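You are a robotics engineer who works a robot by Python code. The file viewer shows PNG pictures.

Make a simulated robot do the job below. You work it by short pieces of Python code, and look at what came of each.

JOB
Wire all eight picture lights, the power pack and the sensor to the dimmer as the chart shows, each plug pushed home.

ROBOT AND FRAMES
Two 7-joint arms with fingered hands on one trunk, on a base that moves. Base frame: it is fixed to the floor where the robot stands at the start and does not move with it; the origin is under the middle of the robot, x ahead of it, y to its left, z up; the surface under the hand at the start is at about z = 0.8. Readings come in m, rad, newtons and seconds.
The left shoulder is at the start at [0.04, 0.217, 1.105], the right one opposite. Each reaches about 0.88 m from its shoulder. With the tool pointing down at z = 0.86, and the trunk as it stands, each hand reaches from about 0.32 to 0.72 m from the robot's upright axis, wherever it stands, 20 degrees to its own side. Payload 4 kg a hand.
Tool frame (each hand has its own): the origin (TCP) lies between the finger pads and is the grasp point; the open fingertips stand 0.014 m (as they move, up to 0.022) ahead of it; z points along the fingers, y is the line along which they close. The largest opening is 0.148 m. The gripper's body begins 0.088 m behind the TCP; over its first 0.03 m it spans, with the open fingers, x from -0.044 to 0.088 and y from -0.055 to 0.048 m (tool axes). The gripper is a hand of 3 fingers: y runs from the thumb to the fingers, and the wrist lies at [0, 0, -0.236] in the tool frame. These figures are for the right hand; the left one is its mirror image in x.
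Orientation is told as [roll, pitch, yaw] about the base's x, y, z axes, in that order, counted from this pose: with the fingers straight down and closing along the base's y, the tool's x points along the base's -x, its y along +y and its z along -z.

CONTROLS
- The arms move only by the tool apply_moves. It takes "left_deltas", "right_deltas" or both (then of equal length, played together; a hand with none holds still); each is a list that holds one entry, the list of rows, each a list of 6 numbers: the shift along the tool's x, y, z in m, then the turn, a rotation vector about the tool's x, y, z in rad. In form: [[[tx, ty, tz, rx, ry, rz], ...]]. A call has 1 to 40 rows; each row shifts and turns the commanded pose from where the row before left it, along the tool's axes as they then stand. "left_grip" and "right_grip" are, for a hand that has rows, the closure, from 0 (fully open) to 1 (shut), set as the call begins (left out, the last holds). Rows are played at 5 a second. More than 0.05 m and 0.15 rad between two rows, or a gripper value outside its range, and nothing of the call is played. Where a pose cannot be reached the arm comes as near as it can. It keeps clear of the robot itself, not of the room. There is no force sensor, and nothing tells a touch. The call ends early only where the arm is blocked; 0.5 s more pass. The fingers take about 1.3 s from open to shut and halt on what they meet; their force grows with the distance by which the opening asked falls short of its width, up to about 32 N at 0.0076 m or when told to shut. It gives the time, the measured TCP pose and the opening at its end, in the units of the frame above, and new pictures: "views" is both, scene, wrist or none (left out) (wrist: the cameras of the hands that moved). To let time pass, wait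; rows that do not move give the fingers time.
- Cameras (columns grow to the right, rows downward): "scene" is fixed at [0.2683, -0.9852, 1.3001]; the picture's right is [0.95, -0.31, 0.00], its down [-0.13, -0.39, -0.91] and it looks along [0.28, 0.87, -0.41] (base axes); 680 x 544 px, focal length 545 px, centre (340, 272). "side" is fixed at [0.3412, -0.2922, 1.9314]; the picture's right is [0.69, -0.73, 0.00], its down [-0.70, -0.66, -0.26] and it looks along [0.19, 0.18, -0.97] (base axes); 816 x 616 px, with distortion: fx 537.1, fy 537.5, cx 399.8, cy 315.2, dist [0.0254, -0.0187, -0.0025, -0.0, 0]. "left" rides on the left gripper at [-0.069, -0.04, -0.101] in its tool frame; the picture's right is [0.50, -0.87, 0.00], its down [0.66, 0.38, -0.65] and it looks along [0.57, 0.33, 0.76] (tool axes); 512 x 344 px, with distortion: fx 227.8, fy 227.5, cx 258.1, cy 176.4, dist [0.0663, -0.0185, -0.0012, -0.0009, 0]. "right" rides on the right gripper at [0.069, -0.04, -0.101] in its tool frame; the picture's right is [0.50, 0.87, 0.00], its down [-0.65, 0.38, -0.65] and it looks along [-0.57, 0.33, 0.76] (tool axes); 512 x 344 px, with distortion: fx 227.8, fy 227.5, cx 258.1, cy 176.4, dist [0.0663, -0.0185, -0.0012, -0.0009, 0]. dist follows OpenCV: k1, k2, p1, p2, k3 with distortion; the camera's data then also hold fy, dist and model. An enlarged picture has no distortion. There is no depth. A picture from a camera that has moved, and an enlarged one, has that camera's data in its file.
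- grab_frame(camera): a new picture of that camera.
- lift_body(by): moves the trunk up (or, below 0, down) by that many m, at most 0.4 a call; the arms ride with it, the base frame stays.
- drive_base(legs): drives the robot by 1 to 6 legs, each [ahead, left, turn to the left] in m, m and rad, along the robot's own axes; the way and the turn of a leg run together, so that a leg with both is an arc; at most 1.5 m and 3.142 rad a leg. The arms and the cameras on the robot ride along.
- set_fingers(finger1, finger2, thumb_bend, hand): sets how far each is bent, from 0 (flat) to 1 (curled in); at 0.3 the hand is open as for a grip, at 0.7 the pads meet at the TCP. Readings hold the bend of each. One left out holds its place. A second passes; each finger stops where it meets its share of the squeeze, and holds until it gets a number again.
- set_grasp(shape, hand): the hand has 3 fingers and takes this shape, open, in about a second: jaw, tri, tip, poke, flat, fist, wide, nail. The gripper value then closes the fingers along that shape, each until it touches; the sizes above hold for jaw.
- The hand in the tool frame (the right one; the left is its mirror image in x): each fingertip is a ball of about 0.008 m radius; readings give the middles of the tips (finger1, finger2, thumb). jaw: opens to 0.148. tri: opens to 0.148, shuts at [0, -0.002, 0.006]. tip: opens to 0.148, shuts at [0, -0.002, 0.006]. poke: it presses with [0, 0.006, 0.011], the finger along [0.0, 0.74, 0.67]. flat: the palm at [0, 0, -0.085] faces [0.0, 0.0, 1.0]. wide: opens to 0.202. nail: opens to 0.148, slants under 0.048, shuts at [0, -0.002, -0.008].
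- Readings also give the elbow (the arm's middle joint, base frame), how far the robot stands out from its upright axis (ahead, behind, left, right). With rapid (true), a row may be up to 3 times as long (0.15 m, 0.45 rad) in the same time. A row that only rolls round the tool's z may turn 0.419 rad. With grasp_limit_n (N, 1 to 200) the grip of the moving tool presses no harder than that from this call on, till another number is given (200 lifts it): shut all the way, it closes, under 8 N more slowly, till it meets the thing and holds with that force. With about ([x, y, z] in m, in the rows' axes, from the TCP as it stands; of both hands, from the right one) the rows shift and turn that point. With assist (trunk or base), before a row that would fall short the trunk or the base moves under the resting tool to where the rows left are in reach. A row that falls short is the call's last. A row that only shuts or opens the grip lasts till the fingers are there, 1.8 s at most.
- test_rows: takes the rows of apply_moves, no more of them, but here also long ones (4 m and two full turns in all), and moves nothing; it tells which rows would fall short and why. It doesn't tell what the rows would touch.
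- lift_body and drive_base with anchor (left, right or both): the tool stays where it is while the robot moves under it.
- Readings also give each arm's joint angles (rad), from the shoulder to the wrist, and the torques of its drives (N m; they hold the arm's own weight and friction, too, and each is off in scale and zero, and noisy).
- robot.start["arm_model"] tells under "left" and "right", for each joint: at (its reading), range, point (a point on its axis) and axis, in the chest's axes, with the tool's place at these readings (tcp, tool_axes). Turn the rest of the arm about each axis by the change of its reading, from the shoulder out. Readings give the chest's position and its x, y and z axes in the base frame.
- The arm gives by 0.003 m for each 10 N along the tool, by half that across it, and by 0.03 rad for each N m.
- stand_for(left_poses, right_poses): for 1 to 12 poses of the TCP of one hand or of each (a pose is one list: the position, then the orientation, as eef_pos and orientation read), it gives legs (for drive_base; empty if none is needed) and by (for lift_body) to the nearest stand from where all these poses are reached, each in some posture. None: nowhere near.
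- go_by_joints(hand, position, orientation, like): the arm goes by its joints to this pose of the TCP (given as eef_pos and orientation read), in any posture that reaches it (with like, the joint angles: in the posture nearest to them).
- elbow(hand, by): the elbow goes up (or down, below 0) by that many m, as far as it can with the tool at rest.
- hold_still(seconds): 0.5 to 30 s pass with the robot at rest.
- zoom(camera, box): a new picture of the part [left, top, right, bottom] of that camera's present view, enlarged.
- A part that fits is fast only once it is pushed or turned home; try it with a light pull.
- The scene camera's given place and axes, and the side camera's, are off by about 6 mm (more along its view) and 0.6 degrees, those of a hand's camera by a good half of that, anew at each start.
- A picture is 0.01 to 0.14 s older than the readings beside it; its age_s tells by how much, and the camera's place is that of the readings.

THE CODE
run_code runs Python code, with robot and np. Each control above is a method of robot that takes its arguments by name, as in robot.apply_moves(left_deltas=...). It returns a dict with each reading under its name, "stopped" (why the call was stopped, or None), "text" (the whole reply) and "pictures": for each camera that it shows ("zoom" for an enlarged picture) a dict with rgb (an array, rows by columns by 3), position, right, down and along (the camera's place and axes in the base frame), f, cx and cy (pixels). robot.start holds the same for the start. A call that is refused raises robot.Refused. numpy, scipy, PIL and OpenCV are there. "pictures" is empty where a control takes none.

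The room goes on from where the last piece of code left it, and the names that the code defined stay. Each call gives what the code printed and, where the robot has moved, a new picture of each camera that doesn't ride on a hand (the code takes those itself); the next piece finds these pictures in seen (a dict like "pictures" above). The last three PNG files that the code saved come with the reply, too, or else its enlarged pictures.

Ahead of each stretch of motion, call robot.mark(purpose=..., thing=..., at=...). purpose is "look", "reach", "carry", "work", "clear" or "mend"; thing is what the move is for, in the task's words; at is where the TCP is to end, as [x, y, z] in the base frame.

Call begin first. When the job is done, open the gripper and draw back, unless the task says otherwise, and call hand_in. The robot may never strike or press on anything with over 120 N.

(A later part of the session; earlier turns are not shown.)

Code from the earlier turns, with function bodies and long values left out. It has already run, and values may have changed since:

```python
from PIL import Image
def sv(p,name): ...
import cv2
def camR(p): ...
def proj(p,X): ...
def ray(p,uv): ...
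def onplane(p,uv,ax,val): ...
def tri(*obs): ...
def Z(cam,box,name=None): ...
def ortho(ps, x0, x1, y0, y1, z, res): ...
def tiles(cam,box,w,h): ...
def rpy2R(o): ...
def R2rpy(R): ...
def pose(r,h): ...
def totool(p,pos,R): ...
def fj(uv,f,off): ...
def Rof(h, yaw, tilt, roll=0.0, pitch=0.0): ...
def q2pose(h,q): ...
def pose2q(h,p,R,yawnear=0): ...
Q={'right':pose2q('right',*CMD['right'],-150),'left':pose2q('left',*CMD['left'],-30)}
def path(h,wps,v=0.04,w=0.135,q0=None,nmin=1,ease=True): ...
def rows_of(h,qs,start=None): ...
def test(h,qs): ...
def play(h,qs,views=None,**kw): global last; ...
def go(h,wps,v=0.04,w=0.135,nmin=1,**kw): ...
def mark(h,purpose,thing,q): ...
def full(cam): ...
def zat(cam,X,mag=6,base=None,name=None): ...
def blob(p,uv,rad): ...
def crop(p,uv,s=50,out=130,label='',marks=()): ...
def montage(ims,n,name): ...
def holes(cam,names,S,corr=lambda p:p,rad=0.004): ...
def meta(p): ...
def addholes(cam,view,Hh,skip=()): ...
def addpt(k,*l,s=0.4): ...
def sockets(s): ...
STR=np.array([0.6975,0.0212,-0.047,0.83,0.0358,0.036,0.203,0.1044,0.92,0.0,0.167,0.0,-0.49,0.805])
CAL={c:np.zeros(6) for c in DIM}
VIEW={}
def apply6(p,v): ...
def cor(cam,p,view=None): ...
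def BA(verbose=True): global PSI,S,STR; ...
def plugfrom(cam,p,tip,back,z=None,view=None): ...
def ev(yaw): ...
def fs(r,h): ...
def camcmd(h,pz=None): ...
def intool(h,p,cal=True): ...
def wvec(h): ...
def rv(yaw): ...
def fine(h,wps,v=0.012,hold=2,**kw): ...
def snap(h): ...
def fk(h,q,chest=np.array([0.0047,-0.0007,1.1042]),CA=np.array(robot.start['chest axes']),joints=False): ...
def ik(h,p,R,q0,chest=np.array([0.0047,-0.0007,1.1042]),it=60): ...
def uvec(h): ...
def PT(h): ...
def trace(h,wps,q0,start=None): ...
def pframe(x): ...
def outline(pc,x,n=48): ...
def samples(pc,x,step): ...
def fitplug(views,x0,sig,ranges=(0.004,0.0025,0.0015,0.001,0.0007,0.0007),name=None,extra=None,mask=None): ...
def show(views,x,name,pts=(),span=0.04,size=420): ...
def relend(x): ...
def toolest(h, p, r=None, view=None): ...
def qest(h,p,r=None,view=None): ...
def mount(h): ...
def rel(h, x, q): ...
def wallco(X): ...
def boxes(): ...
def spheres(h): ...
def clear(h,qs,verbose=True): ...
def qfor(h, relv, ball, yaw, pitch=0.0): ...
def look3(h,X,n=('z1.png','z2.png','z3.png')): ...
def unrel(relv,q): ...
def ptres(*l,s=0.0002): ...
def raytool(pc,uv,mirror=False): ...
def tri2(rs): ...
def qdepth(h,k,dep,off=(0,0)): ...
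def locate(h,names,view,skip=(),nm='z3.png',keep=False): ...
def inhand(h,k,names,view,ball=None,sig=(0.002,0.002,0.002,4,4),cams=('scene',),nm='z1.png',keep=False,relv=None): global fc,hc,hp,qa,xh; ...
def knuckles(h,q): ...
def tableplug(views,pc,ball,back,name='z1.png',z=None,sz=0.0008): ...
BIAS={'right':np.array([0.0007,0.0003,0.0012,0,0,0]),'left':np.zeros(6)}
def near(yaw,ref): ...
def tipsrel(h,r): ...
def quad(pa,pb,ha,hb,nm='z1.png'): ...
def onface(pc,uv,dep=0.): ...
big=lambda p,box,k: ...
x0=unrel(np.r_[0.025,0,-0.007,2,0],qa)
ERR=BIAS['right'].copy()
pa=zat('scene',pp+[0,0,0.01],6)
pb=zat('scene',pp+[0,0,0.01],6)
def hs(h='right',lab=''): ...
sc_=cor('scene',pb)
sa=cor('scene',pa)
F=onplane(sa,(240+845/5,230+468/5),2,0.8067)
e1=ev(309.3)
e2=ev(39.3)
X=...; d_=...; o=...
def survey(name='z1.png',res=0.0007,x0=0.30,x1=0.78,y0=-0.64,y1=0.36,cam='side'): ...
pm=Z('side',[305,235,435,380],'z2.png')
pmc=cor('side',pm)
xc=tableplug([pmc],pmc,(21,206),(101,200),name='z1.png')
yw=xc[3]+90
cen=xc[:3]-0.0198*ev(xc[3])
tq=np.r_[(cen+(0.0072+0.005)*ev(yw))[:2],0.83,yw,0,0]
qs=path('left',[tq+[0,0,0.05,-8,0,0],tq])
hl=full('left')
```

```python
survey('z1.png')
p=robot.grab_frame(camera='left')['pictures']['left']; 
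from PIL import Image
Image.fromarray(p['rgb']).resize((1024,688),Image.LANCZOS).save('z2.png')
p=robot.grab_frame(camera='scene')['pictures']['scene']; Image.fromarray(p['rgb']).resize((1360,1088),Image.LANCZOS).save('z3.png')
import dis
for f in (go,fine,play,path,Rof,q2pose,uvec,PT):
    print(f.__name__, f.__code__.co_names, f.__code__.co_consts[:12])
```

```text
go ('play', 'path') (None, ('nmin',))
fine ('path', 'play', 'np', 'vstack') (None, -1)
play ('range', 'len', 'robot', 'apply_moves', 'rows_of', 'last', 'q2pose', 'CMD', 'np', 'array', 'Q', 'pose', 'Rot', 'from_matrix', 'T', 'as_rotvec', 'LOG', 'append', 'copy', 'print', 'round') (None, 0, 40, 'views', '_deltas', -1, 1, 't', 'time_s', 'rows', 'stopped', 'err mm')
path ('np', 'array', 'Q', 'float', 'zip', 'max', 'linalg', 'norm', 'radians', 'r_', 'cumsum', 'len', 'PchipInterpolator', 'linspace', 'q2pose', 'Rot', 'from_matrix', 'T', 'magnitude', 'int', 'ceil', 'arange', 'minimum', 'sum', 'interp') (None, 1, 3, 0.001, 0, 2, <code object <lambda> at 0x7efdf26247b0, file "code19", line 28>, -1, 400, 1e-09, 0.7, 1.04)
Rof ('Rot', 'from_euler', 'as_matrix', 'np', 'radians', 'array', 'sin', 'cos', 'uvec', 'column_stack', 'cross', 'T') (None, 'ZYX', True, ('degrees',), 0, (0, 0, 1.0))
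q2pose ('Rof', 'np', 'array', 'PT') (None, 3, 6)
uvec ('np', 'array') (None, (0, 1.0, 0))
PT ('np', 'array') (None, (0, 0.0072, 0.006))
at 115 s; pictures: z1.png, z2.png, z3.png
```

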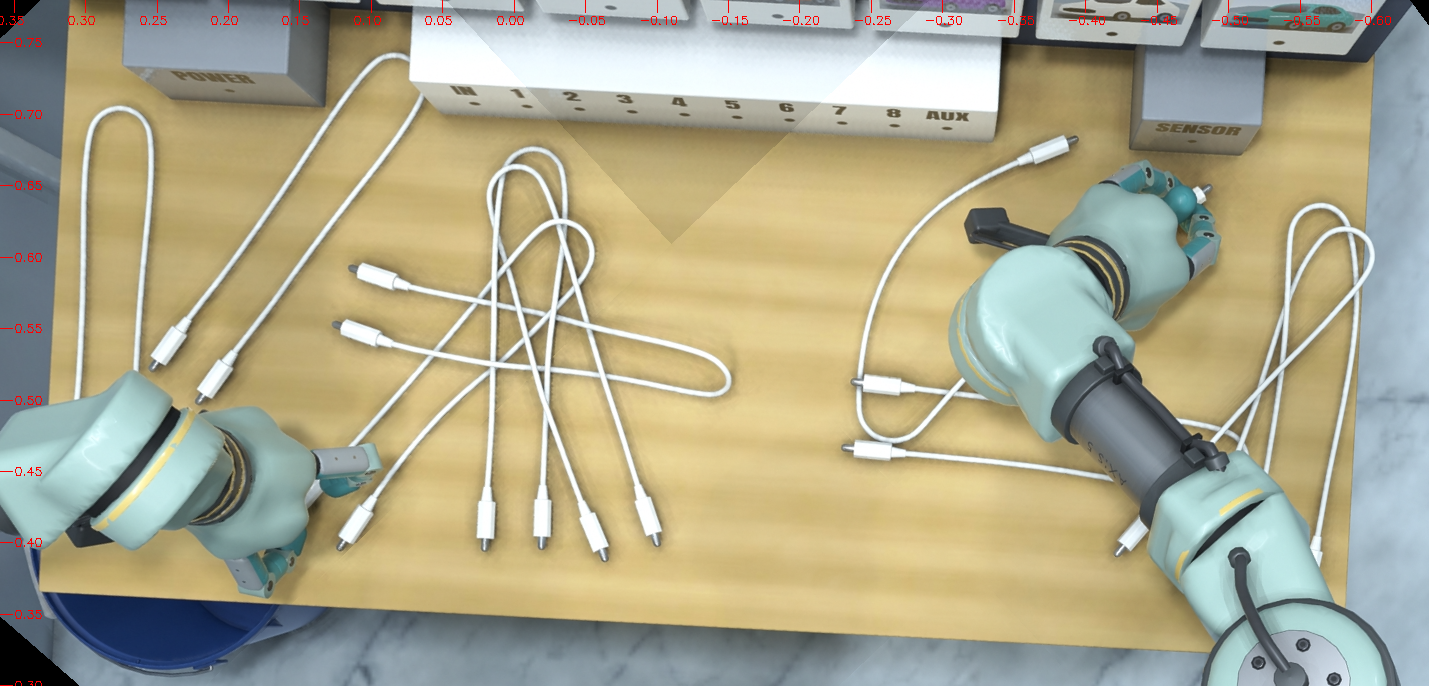

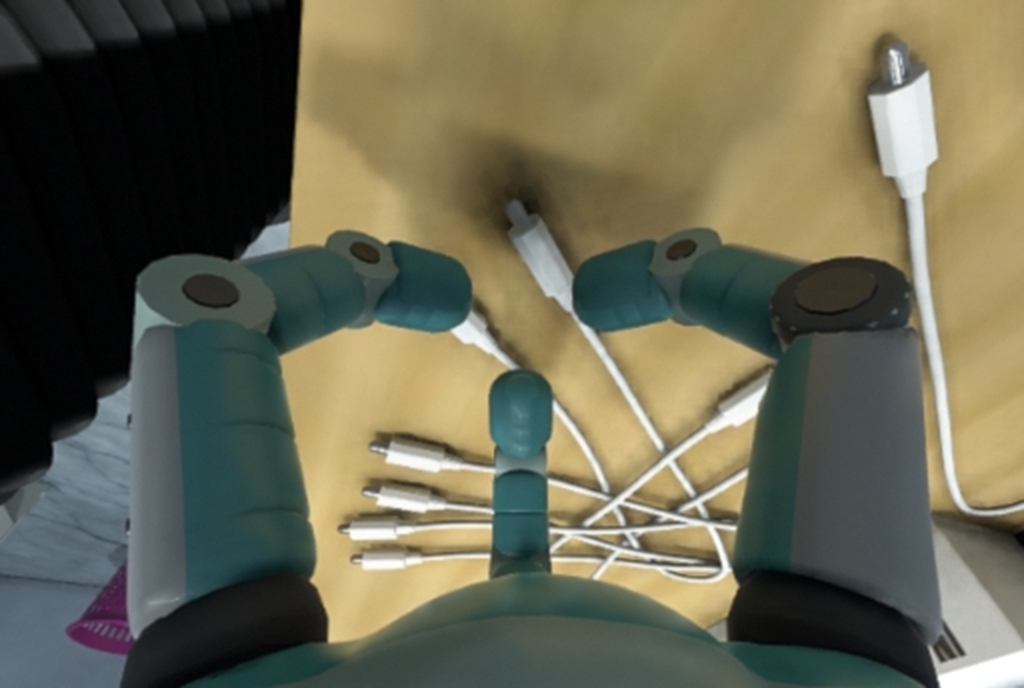

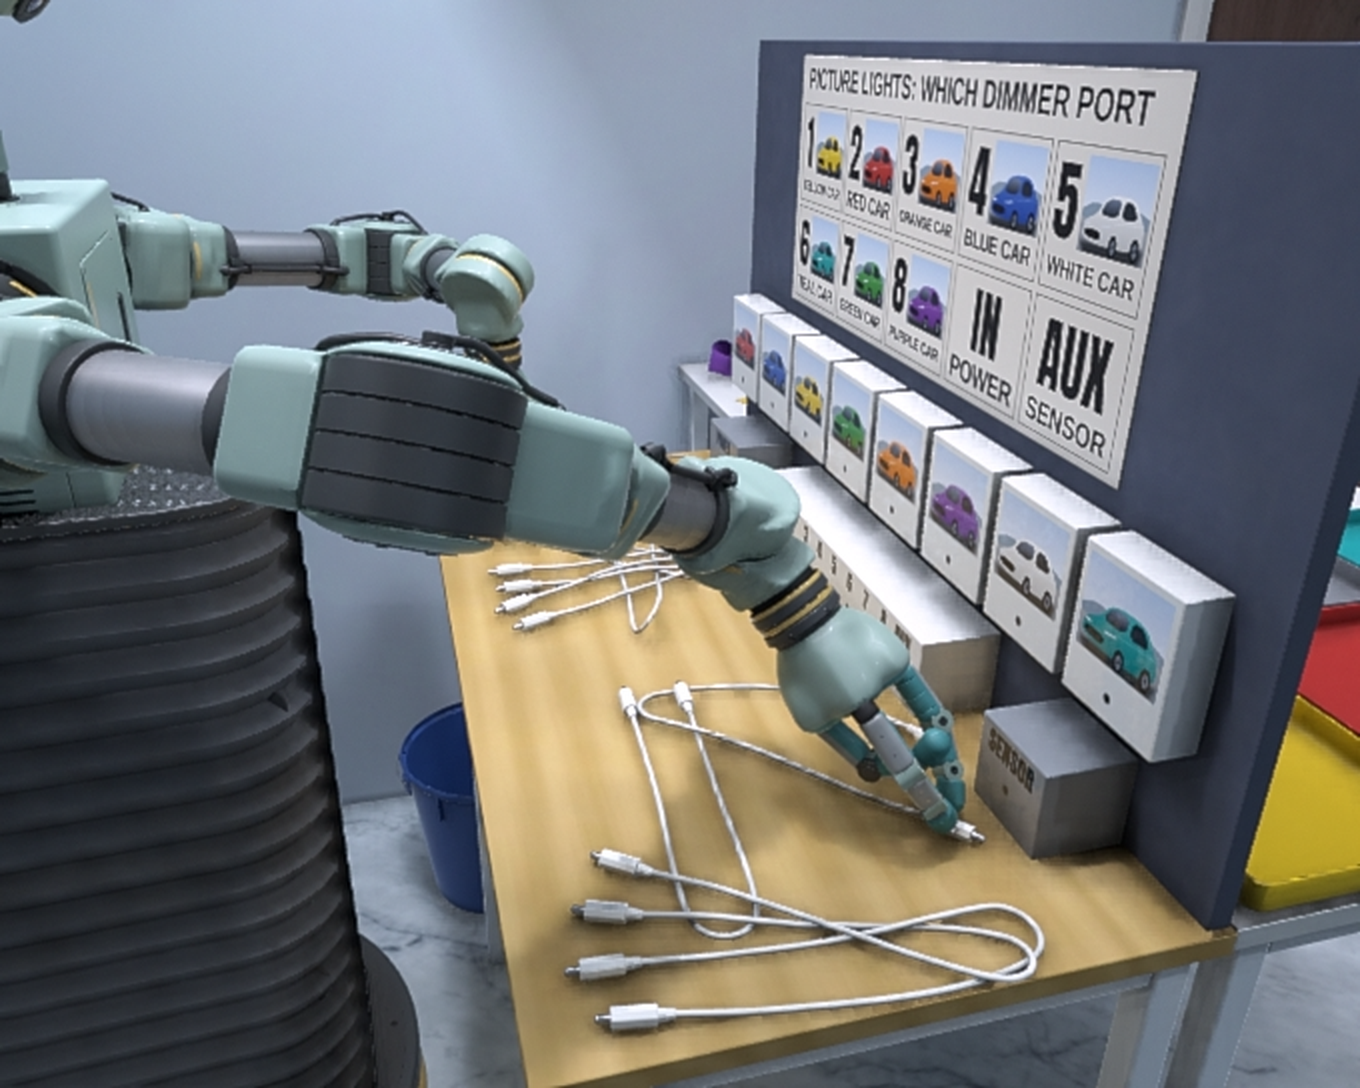

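```python
h='left'
q=Q[h].copy(); q[2]=0.799
mark(h,'reach','plug of a white cable',q)
r=fine(h,[q],v=0.012,hold=2)
print(r['left_eef_pos'],r['left_orientation'],r['left_bend'],r['left_fingertips'],r['left_finger_gap'],r['left_joint torques'])
X=np.array([0.436,0.138,0.808])
a=zat('left',X,3,name='z1.png'); b=zat('side',X,6,name='z2.png')
```

```text
t 116.5 rows 6 stopped None err mm [-0.8  0.8  0.7] mrad [ 2. -4. -1.] q [ 1.34  0.62 -1.47  2.02 -2.41  1.98  1.57] tips [[-0.0211, 0.0117, -0.0087], [0.0213, 0.0122, -0.0089], [0.0005, -0.0238, -0.0081]] [0.66, 0.66, 0.54]
[0.4337, 0.137, 0.8057] [-0.004, 0.002, 2.411] [0.66, 0.66, 0.54] [[-0.0211, 0.0117, -0.0087], [0.0213, 0.0122, -0.0089], [0.0005, -0.0238, -0.0081]] 0.0312 [24.23, -1.27, 7.67, 2.67, -0.07, 0.16, 0.19]
at 117 s; pictures: scene, side, z1.png, z2.png
```

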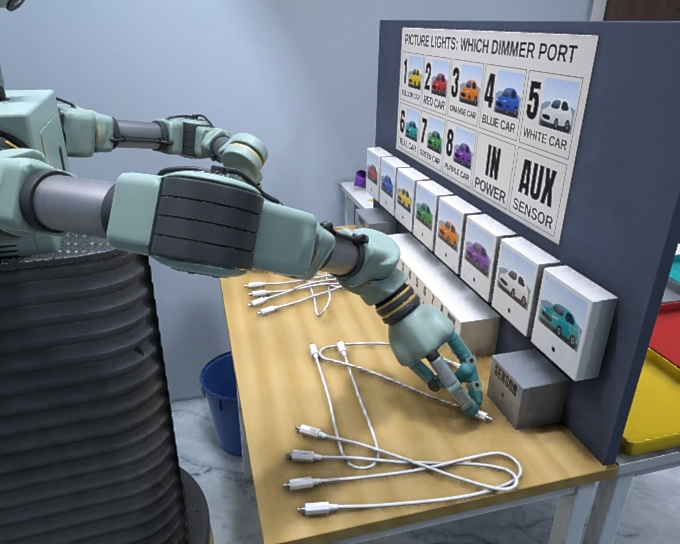

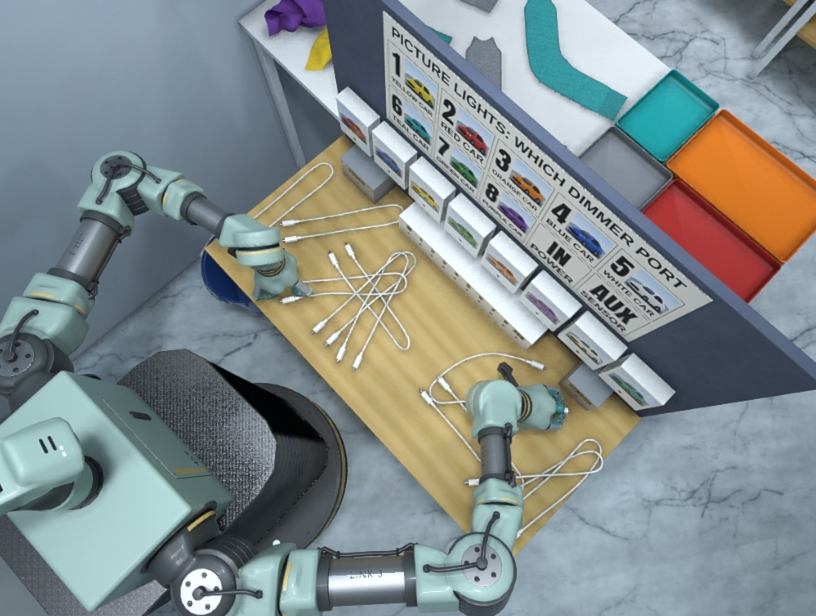

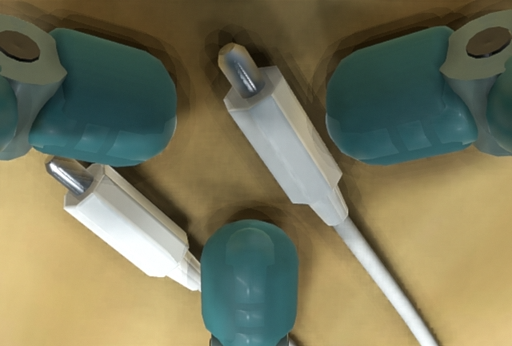

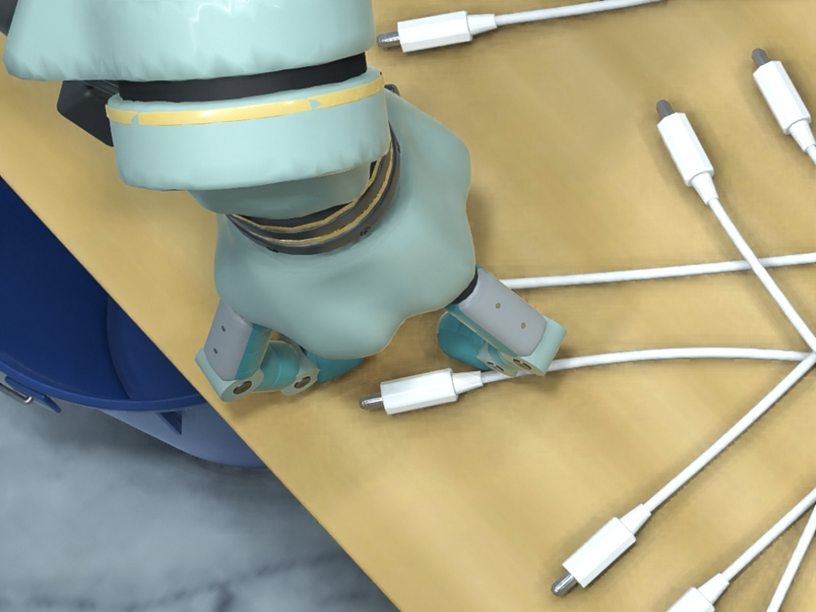

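```python
q=Q[h].copy(); q[2]=0.796
r=fine(h,[q],v=0.012,hold=1)
print(r['left_eef_pos'],r['left_joint torques'])
r=play(h,np.array([q]),left_grip=1.0,grasp_limit_n=5)
print(r['left_eef_pos'],r['left_orientation'],r['left_bend'],r['left_fingertips'],r['left_finger_gap'],r['left_joint torques'])
a=zat('left',X,3,name='z1.png')
```

```text
t 117.3 rows 2 stopped None err mm [-1.1  1.6  1.7] mrad [ 2. -4. -1.] q [ 1.34  0.62 -1.47  2.02 -2.42  1.98  1.57] tips [[-0.0211, 0.0117, -0.0087], [0.0213, 0.0122, -0.0089], [0.0005, -0.0238, -0.0081]] [0.66, 0.66, 0.54]
[0.4334, 0.1378, 0.8037] [24.19, -0.76, 7.74, 2.46, -0.01, 0.16, 0.14]
t 118.7 rows 1 stopped None err mm [-1.1  1.8  1.8] mrad [ 2. -4. -1.] q [ 1.34  0.62 -1.47  2.02 -2.42  1.98  1.57] tips [[-0.012, 0.0079, -0.0099], [0.0111, 0.0075, -0.0093], [0.0, -0.0163, -0.0074]] [0.72, 0.72, 0.59]
[0.4334, 0.138, 0.8038] [-0.004, 0.002, 2.411] [0.72, 0.72, 0.59] [[-0.012, 0.0079, -0.0099], [0.0111, 0.0075, -0.0093], [0.0, -0.0163, -0.0074]] 0.0145 [23.85, -1.03, 7.67, 2.44, -0.09, 0.08, 0.17]
at 119 s; pictures: scene, side, z1.png
```

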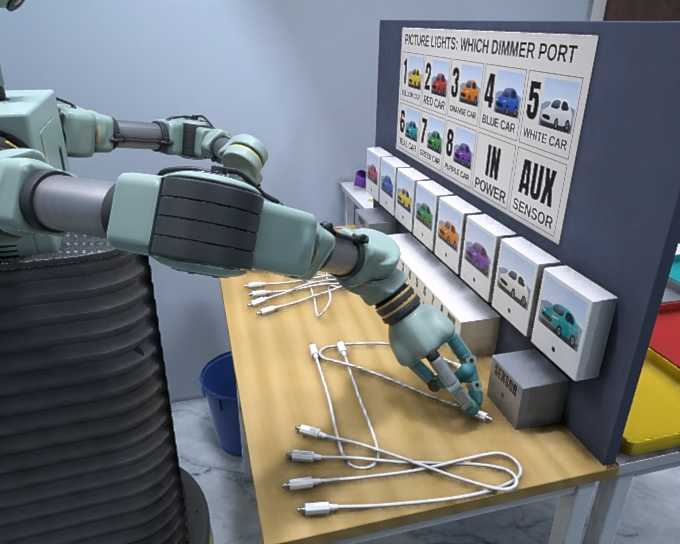

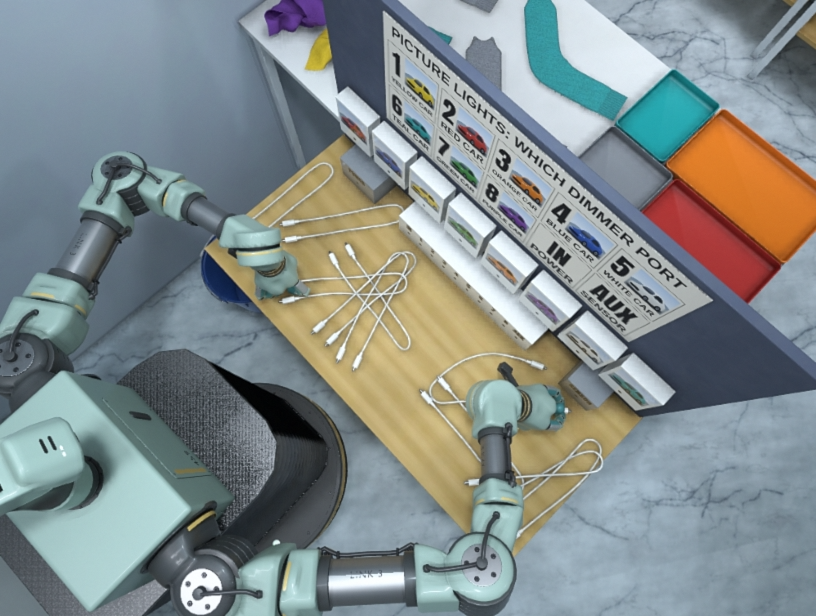

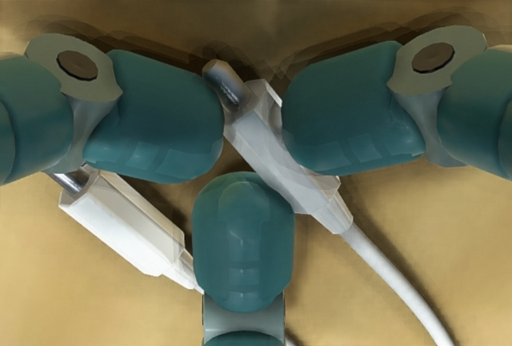

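```python
a0=zat('left',X,6,name='z1.png')
q=Q[h].copy(); qs=[q+np.array([0,0,d,0,0,0]) for d in (0.008,0.016,0.024)]
mark(h,'carry','plug of a white cable',qs[-1])
r=play(h,np.array(qs))
print(r['left_eef_pos'],r['left_orientation'],r['left_bend'],r['left_fingertips'],r['left_finger_gap'],r['left_joint torques'])
a=zat('left',X+[0,0,0.024],6,name='z2.png'); a=zat('left',X+[0,0,0.024],2,name='z3.png')
```

```text
t 120.0 rows 3 stopped None err mm [-0.6  2.2  1.5] mrad [ 2. -4. -1.] q [ 1.38  0.62 -1.45  2.03 -2.38  2.02  1.56] tips [[-0.0107, 0.0061, -0.0076], [0.0111, 0.0075, -0.0093], [0.0, -0.0163, -0.0074]] [0.72, 0.72, 0.59]
[0.4339, 0.1384, 0.8275] [-0.004, 0.002, 2.411] [0.72, 0.72, 0.59] [[-0.0107, 0.0061, -0.0076], [0.0111, 0.0075, -0.0093], [0.0, -0.0163, -0.0074]] 0.0133 [24.82, -1.24, 7.65, 2.17, 0.01, 0.19, 0.11]
at 120 s; pictures: scene, side, z1.png, z2.png, z3.png
```

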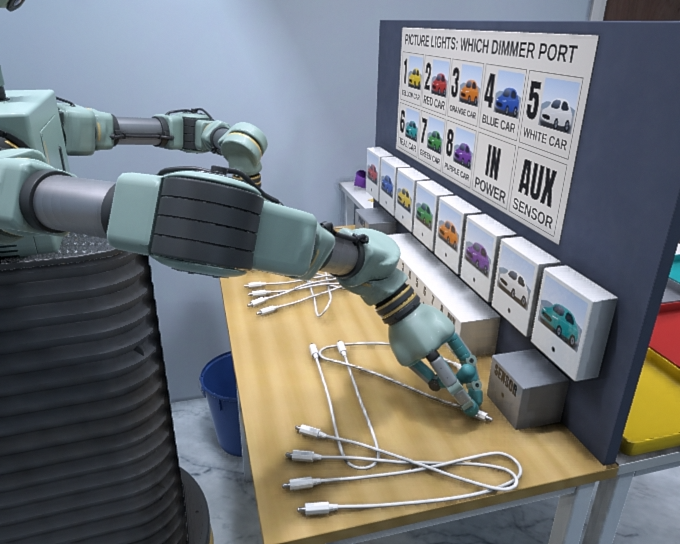

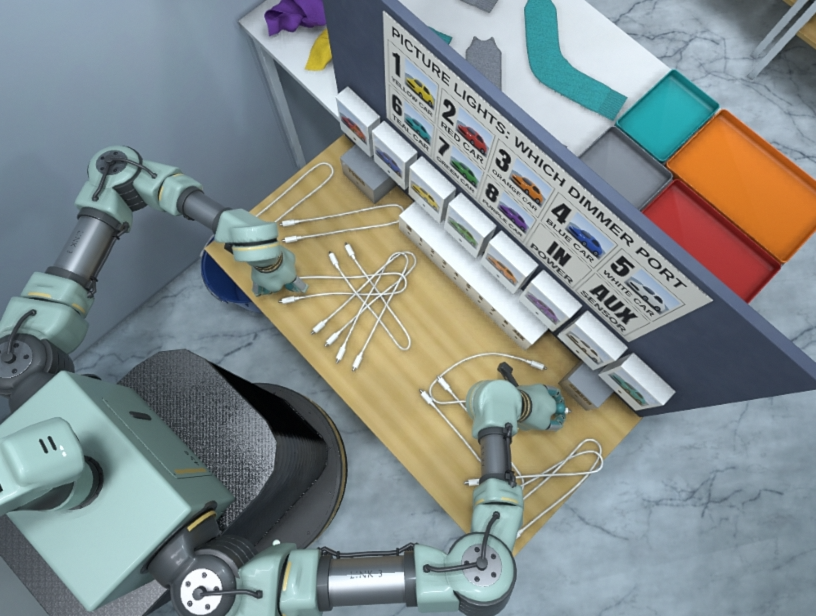

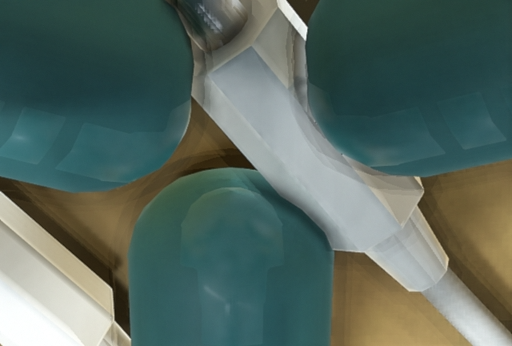

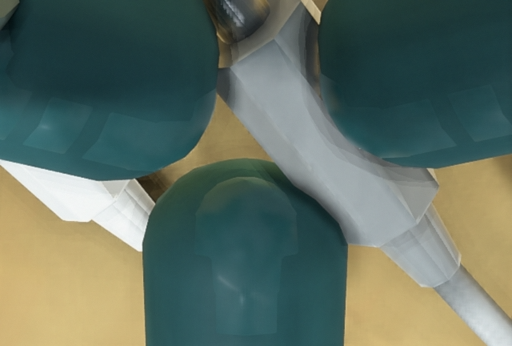

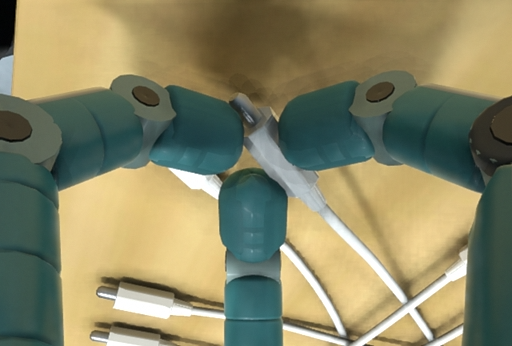

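```python
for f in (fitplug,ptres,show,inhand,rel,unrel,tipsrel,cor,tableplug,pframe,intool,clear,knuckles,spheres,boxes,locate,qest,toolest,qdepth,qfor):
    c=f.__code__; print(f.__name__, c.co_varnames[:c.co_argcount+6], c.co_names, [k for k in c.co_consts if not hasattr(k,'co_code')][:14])
print(CAL, VIEW.keys() if hasattr(VIEW,'keys') else VIEW)
pa=zat('left',X+[0,0,0.024],4,name='z1.png')
Image.fromarray(pa['rgb']).resize((1024,688),Image.LANCZOS).save('z1.png')
print({k:(v if k!='rgb' else v.shape) for k,v in pa.items()})
```

```text
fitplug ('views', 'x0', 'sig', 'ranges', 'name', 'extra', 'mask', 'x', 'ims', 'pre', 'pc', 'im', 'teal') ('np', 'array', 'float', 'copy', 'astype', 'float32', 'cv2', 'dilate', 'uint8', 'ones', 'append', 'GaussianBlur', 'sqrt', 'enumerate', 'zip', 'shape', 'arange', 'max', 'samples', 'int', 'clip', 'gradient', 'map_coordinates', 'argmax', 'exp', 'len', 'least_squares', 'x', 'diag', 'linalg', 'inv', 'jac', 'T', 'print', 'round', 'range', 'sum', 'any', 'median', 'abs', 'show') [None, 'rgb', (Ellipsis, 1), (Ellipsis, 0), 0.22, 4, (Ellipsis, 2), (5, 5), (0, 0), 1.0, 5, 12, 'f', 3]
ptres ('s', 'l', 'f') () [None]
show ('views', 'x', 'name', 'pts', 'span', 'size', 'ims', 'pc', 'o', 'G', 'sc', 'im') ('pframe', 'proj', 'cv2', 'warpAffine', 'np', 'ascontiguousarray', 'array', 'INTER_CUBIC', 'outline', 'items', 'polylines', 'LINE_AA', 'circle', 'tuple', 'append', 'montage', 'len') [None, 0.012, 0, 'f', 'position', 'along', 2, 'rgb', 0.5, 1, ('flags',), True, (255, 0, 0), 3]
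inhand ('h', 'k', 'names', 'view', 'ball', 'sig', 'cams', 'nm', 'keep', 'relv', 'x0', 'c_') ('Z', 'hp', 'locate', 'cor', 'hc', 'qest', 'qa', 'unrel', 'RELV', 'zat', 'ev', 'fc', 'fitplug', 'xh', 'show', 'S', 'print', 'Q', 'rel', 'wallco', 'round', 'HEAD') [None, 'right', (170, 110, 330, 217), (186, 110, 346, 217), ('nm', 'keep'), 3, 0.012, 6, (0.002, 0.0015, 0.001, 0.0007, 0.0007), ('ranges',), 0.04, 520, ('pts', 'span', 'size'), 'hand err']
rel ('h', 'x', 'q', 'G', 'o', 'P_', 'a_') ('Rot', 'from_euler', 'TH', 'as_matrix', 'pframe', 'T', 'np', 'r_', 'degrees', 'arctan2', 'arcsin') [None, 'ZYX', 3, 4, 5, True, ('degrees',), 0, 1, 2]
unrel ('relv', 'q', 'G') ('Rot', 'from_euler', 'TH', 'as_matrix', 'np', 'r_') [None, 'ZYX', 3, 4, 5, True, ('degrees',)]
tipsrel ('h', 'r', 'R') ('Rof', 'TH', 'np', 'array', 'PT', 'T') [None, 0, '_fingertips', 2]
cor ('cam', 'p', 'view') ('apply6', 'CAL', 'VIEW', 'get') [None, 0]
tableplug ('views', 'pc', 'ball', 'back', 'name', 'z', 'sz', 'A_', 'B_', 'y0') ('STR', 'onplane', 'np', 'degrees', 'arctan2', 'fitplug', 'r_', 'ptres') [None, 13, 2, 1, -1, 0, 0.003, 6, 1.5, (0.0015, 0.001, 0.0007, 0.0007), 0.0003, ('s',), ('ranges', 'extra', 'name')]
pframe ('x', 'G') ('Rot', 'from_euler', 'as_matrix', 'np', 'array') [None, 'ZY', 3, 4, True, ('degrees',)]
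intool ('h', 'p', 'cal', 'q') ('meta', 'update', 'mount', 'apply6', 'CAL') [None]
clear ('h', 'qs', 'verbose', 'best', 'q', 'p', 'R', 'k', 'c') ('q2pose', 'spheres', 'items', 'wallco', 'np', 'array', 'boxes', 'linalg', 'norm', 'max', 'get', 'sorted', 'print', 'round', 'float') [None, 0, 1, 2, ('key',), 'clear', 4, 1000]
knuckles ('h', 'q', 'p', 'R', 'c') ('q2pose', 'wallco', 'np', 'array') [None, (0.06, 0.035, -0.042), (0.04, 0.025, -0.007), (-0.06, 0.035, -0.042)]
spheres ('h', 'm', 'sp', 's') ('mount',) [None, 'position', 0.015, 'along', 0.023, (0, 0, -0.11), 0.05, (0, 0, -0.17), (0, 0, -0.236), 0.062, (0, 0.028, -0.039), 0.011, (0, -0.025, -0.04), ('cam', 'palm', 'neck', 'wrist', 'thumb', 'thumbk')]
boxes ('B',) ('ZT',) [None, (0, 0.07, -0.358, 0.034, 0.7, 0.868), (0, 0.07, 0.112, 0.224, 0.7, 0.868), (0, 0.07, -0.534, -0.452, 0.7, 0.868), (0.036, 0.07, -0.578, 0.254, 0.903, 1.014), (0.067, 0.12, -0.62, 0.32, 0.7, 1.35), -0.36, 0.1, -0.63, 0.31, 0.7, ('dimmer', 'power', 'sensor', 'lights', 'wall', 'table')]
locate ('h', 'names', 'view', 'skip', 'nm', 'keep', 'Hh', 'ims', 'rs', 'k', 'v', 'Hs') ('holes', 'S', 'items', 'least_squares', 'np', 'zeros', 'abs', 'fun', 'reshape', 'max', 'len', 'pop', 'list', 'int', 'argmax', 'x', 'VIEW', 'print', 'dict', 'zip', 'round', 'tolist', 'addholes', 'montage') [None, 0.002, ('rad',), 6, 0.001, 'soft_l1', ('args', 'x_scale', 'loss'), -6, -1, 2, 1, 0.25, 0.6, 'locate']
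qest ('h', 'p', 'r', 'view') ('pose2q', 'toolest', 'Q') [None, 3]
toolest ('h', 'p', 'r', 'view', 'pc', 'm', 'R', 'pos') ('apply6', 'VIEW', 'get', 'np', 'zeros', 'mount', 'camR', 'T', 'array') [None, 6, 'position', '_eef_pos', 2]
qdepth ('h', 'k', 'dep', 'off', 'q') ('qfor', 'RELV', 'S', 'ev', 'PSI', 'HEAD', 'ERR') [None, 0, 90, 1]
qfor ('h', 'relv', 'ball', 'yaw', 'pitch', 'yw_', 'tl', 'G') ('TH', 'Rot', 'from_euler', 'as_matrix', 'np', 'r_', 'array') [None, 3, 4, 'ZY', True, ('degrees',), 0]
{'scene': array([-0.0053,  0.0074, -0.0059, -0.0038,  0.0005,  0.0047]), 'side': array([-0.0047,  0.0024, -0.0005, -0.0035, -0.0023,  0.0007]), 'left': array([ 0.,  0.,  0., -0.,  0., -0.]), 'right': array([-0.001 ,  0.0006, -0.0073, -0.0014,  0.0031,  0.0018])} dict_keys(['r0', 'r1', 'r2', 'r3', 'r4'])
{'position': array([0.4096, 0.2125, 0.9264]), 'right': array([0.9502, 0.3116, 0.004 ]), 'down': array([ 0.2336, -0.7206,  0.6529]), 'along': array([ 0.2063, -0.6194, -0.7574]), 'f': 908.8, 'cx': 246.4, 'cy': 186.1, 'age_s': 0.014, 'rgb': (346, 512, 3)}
at 120 s; pictures: z1.png
```

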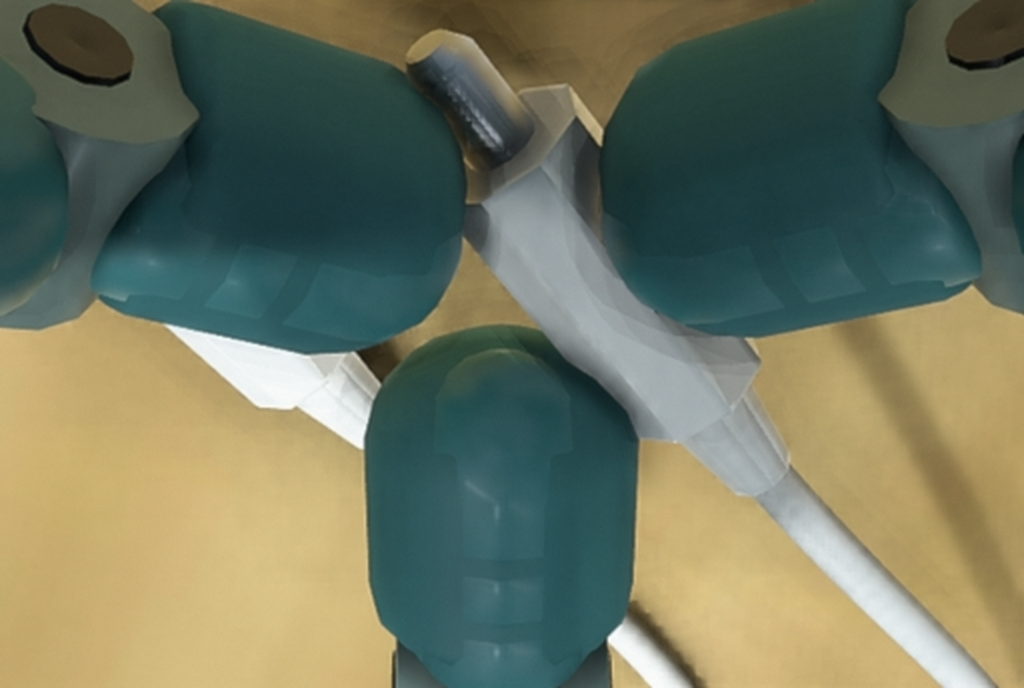

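```python
P_,R_=pose(r,'left')
A_=onplane(pa,(223,34),2,0.8305); B_=onplane(pa,(385,240),2,0.8305)
y0=np.degrees(np.arctan2(*(A_-B_)[1::-1])); print(A_,B_,np.linalg.norm(A_-B_),y0)
x=fitplug([pa],np.r_[A_,y0,0],(0.006,0.006,0.006,8,8),ranges=(0.0015,0.001,0.0007,0.0007),name='z1.png')
o,G=pframe(x)
print(x, 'ball in tool',(R_.T@(x[:3]-P_))*1000,'axis',R_.T@G[:,0], 'centre',(R_.T@(x[:3]-0.0198*G[:,0]-P_))*1000)
```

```text
[0.4254 0.1564 0.8305] [0.4584 0.1304 0.8305] 0.041988852574061236 141.72551771845184
plug [0.4264 0.1542 0.8277] yaw 140.7 pitch -2.5 sd [1.2 2.5 4.2 2.3 4. ] n [(38, 0.14)]
[  0.4264   0.1542   0.8277 140.7242  -2.473 ] ball in tool [-16.1018  -6.8015  -0.212 ] axis [-0.998   0.0449 -0.0453] centre [ 3.6579 -7.6898  0.6854]
at 120 s; pictures: z1.png
```

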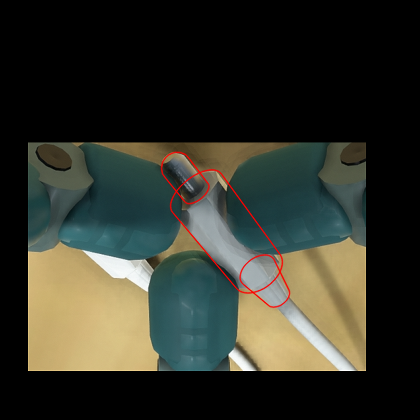

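```python
import cv2
box=[200,130,320,210]
p0=robot.zoom(camera='left',box=box)['pictures']['zoom']
r=robot.hold_still(seconds=3)
p1=robot.zoom(camera='left',box=box)['pictures']['zoom']
print(r['left_fingertips'],r['left_bend'],r['left_finger_gap'])
d=np.abs(p0['rgb'].astype(float)-p1['rgb'].astype(float)).mean(2)
out=np.vstack([np.hstack([p0['rgb'],p1['rgb']]),np.hstack([np.dstack([np.clip(d*6,0,255)]*3).astype(np.uint8),np.dstack([p0['rgb'][...,1],p1['rgb'][...,1],p1['rgb'][...,1]])])])
Image.fromarray(out).save('z1.png')
```

```text
[[-0.0107, 0.0061, -0.0076], [0.0123, 0.0068, -0.0085], [0.0, -0.0163, -0.0074]] [0.73, 0.72, 0.59] 0.0127
at 123 s; pictures: scene, side, z1.png
```

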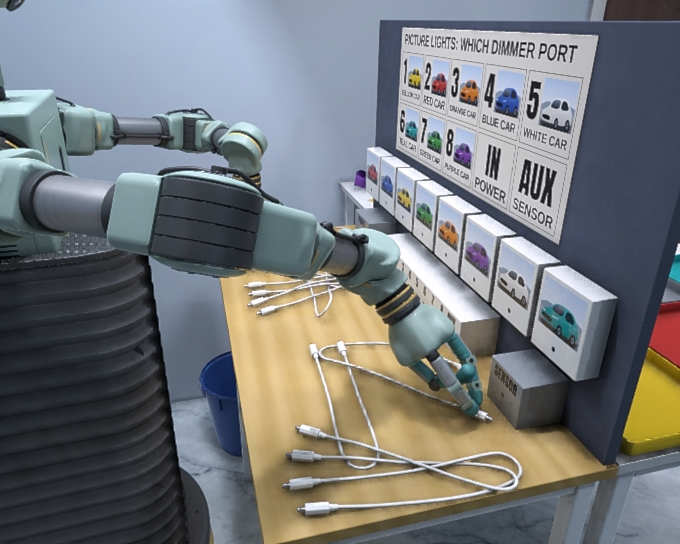

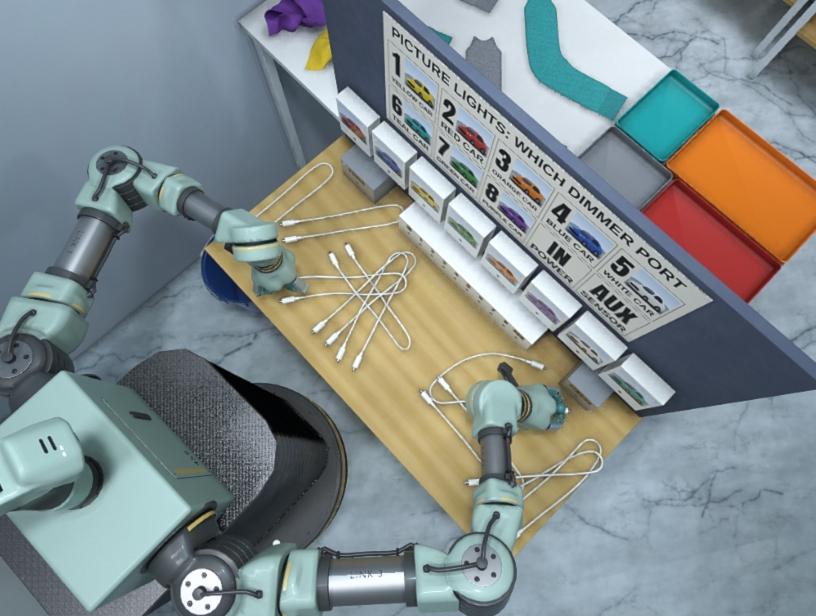

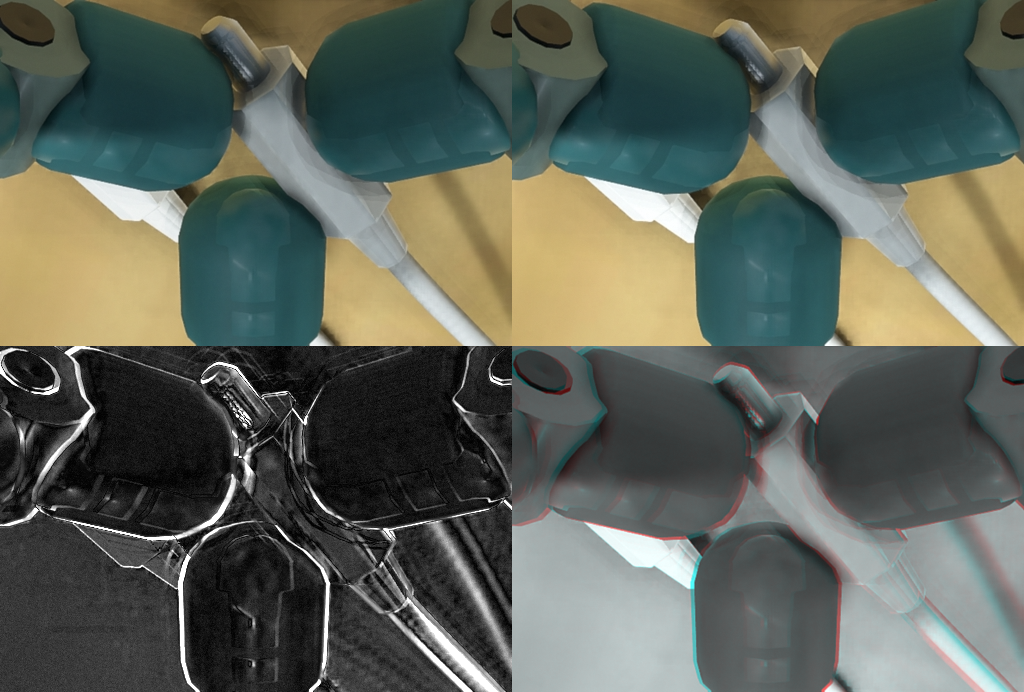

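```python
TH=42
Xg=np.array([0.640,-0.472,0.812])
ps=zat('scene',Xg,6,name='z1.png'); ph=zat('right',Xg,3,name='z2.png'); pd=zat('side',Xg,6,name='z3.png')
print(r['right_eef_pos'],r['right_orientation'],r['right_bend'],r['right_fingertips'],r['right_shape'])
print(pose2q('right',*pose(r,'right'),314))
print(BIAS, ERR if 'ERR' in globals() else None)
```

```text
[0.6262, -0.459, 0.8244] [0.733, 0.003, -2.372] [0.69, 0.69, 1.0] [[0.0072, 0.0034, 0.0078], [-0.0085, 0.0033, 0.0074], [-0.0002, 0.0278, -0.0399]] fingers
[  0.6327  -0.4657   0.8248 314.0944  41.9978   0.1719]
{'right': array([0.0009, 0.0005, 0.0016, 0.    , 0.    , 0.    ]), 'left': array([0., 0., 0., 0., 0., 0.])} [0.0009 0.0005 0.0016 0.     0.     0.    ]
at 123 s; pictures: z1.png, z2.png, z3.png
```

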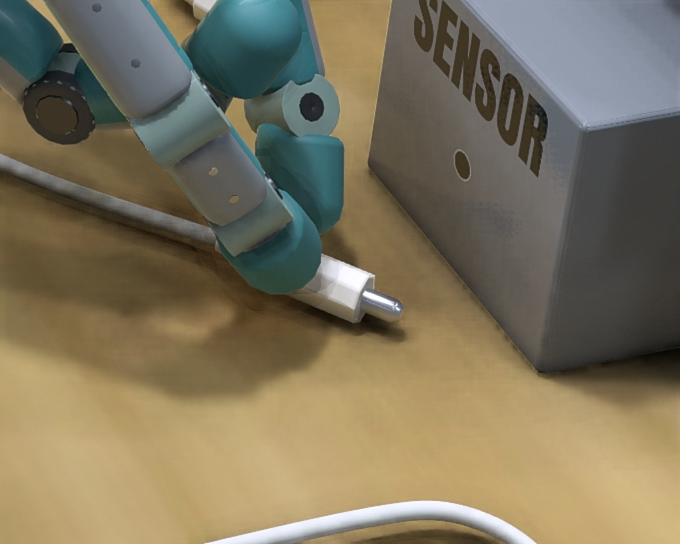

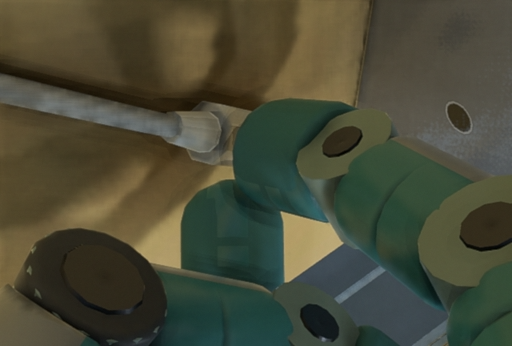

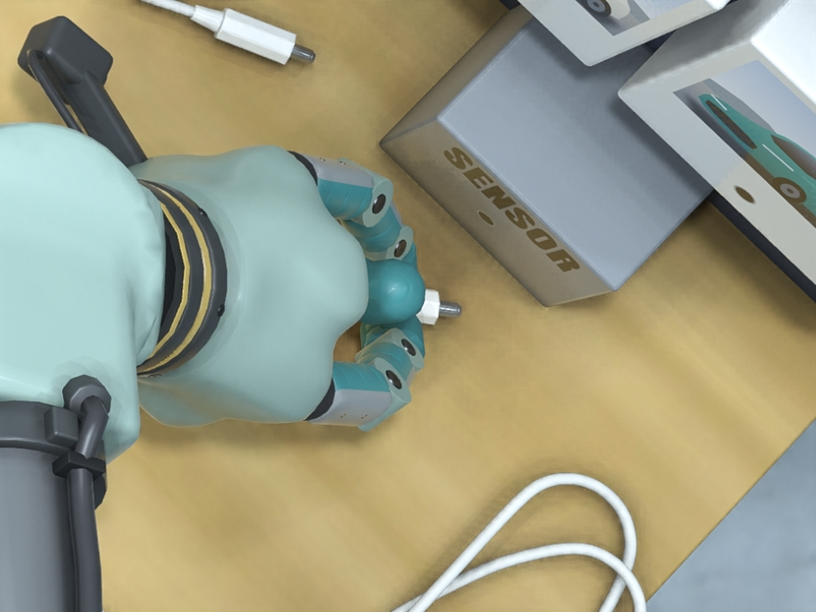

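```python
vs=[cor('scene',ps),cor('side',pd),cor('right',ph,'r4')]
xg=tableplug(vs[:2],vs[0],(392,306),(215,237),name='z1.png')
show(vs,xg,'z1.png',span=0.04,size=420)
print(xg, STR[13])
```

```text
plug [ 0.6488 -0.4851  0.8071] yaw -50.2 pitch -0.2 sd [0.5 0.5 0.5 2.1 1.3] n [(52, 0.23), (11, 0.19)]
[  0.6488  -0.4851   0.8071 -50.1929  -0.1675] 0.8067641019798784
at 123 s; pictures: z1.png
```

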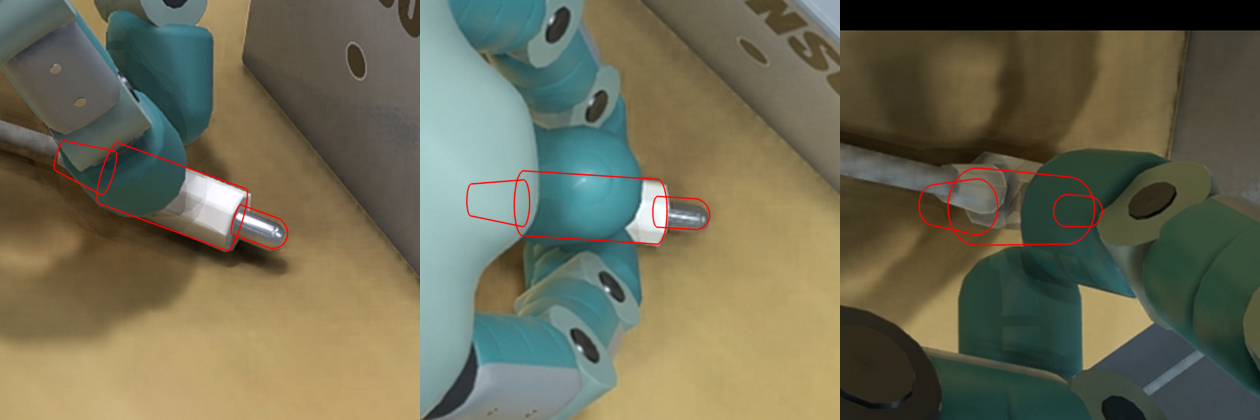

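```python
hc=cor('right',ph)
print('sensor hole pred',proj(hc,S['sensor']) if 'sensor' in S else list(S))
print(blob(ph,(458,117),12))
x0=xg.copy(); x0[3]=-55
vs=[cor('scene',ps),cor('side',pd),hc]
xg=fitplug(vs,x0,(0.002,0.002,0.0008,6,1.5),ranges=(0.002,0.0015,0.001,0.0007,0.0007),name='z1.png')
```

```text
sensor hole pred [452.2822 121.6469]
Traceback (most recent call last):
  File "code88", line 4, in <module>
    print(blob(ph,(458,117),12))
          ~~~~^^^^^^^^^^^^^^^^^
  File "code20", line 12, in blob
    k=int(max(9,p['f']*0.008/np.linalg.norm(uv[2:5]-p['position'])*1.3))|1
                                            ~~~~~~~^~~~~~~~~~~~~~
ValueError: operands could not be broadcast together with shapes (0,) (3,)
at 123 s; pictures: none, as the robot has not moved
```

```python
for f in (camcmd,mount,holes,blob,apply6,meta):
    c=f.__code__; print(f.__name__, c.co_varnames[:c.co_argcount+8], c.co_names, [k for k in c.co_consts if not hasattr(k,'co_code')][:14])
print(mount('right'))
def camq(h,p,q):
    """hand camera picture p with the pose that follows from the (actual) tool pose q"""
    m=mount(h); P,R=q2pose(h,q); o=dict(p)
    o['position']=P+R@m['position']
    for k in ('right','down','along'): o[k]=R@m[k]
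    return o
hq=camq('right',ph,Q['right']+BIAS['right']); print(proj(hq,S['sensor']))
Hh=holes('right',['sensor'],S,corr=lambda c,p:cor(c,p)) 
print({k:(v[1] if isinstance(v,tuple) else v) for k,v in Hh.items()} if isinstance(Hh,dict) else type(Hh))
```

```text
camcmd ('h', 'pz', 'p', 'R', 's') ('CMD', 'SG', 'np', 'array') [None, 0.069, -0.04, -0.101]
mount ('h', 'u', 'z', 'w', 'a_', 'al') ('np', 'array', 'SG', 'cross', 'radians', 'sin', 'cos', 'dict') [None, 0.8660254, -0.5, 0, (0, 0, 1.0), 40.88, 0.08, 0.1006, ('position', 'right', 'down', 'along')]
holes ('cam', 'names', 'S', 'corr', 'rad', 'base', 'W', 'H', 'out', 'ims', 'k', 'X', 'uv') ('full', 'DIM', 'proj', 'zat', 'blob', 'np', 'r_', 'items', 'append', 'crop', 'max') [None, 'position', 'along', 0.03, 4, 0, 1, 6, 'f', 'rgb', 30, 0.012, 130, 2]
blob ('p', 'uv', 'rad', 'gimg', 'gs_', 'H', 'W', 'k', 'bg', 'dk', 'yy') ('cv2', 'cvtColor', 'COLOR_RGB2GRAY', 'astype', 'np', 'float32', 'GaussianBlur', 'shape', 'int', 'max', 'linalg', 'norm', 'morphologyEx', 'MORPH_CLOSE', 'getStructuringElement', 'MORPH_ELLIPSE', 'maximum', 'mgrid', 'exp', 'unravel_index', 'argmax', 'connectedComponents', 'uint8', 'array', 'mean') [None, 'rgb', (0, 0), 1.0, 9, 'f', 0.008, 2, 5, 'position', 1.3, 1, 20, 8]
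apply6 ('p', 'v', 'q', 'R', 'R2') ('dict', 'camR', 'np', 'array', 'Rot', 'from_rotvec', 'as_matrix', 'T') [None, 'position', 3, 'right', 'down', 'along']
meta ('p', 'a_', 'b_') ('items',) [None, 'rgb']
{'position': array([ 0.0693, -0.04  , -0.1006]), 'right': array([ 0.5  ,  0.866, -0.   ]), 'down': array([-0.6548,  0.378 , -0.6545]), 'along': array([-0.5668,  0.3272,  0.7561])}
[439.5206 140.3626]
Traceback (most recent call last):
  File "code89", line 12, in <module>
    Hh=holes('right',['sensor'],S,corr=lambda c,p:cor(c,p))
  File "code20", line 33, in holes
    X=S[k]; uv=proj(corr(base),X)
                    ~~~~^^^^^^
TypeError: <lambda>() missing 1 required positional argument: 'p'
at 123 s; pictures: none, as the robot has not moved
```

```python
def camq(h,p,q):
    m=mount(h); P,R=q2pose(h,q); o=dict(p)
    o['position']=P+R@m['position']
    for k in ('right','down','along'): o[k]=R@m[k]
    return cor(h,o)
def darkblob(p,uv,rad=10):
    g=cv2.GaussianBlur(cv2.cvtColor(p['rgb'],cv2.COLOR_RGB2GRAY).astype(np.float32),(0,0),0.8)
    u,v=int(uv[0]),int(uv[1]); w=int(rad*2.2)
    s=g[max(0,v-w):v+w+1,max(0,u-w):u+w+1]; bg=np.median(s); lo=g[v-1:v+2,u-1:u+2].mean()
    m=(s<(bg+lo)/2).astype(np.uint8); n,l=cv2.connectedComponents(m); k=l[v-max(0,v-w),u-max(0,u-w)]
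    yy,xx=np.nonzero(l==k); return np.array([xx.mean()+max(0,u-w),yy.mean()+max(0,v-w)])
uvh=darkblob(ph,(458,117),10)
hq=camq('right',ph,Q['right']+BIAS['right']); print(uvh,proj(hq,S['sensor']),proj(hc,S['sensor']))
def shiftcam(pc,X,uv):
    o=dict(pc); d=(X-pc['position'])@pc['along']; e=(proj(pc,X)-uv)*d/pc['f']
    o['position']=pc['position']+e[0]*pc['right']+e[1]*pc['down']; print('shift mm',(o['position']-pc['position'])*1000); return o
hq2=shiftcam(hq,S['sensor'],uvh)
x0=xg.copy(); x0[3]=-55
vs=[cor('scene',ps),cor('side',pd),hq2]
xg=fitplug(vs,x0,(0.002,0.002,0.0008,6,1.5),ranges=(0.002,0.0015,0.001,0.0007,0.0007),name='z1.png')
```

```text
[458.3753 116.9049] [449.7283 124.1976] [452.2822 121.6469]
shift mm [-2.2635 -0.3176  0.0928]
plug [ 0.6483 -0.486   0.807 ] yaw -53.6 pitch -0.1 sd [0.5 0.4 0.4 1.1 1. ] n [(48, 0.06), (12, 0.17), (48, 0.24)]
at 123 s; pictures: z1.png
```

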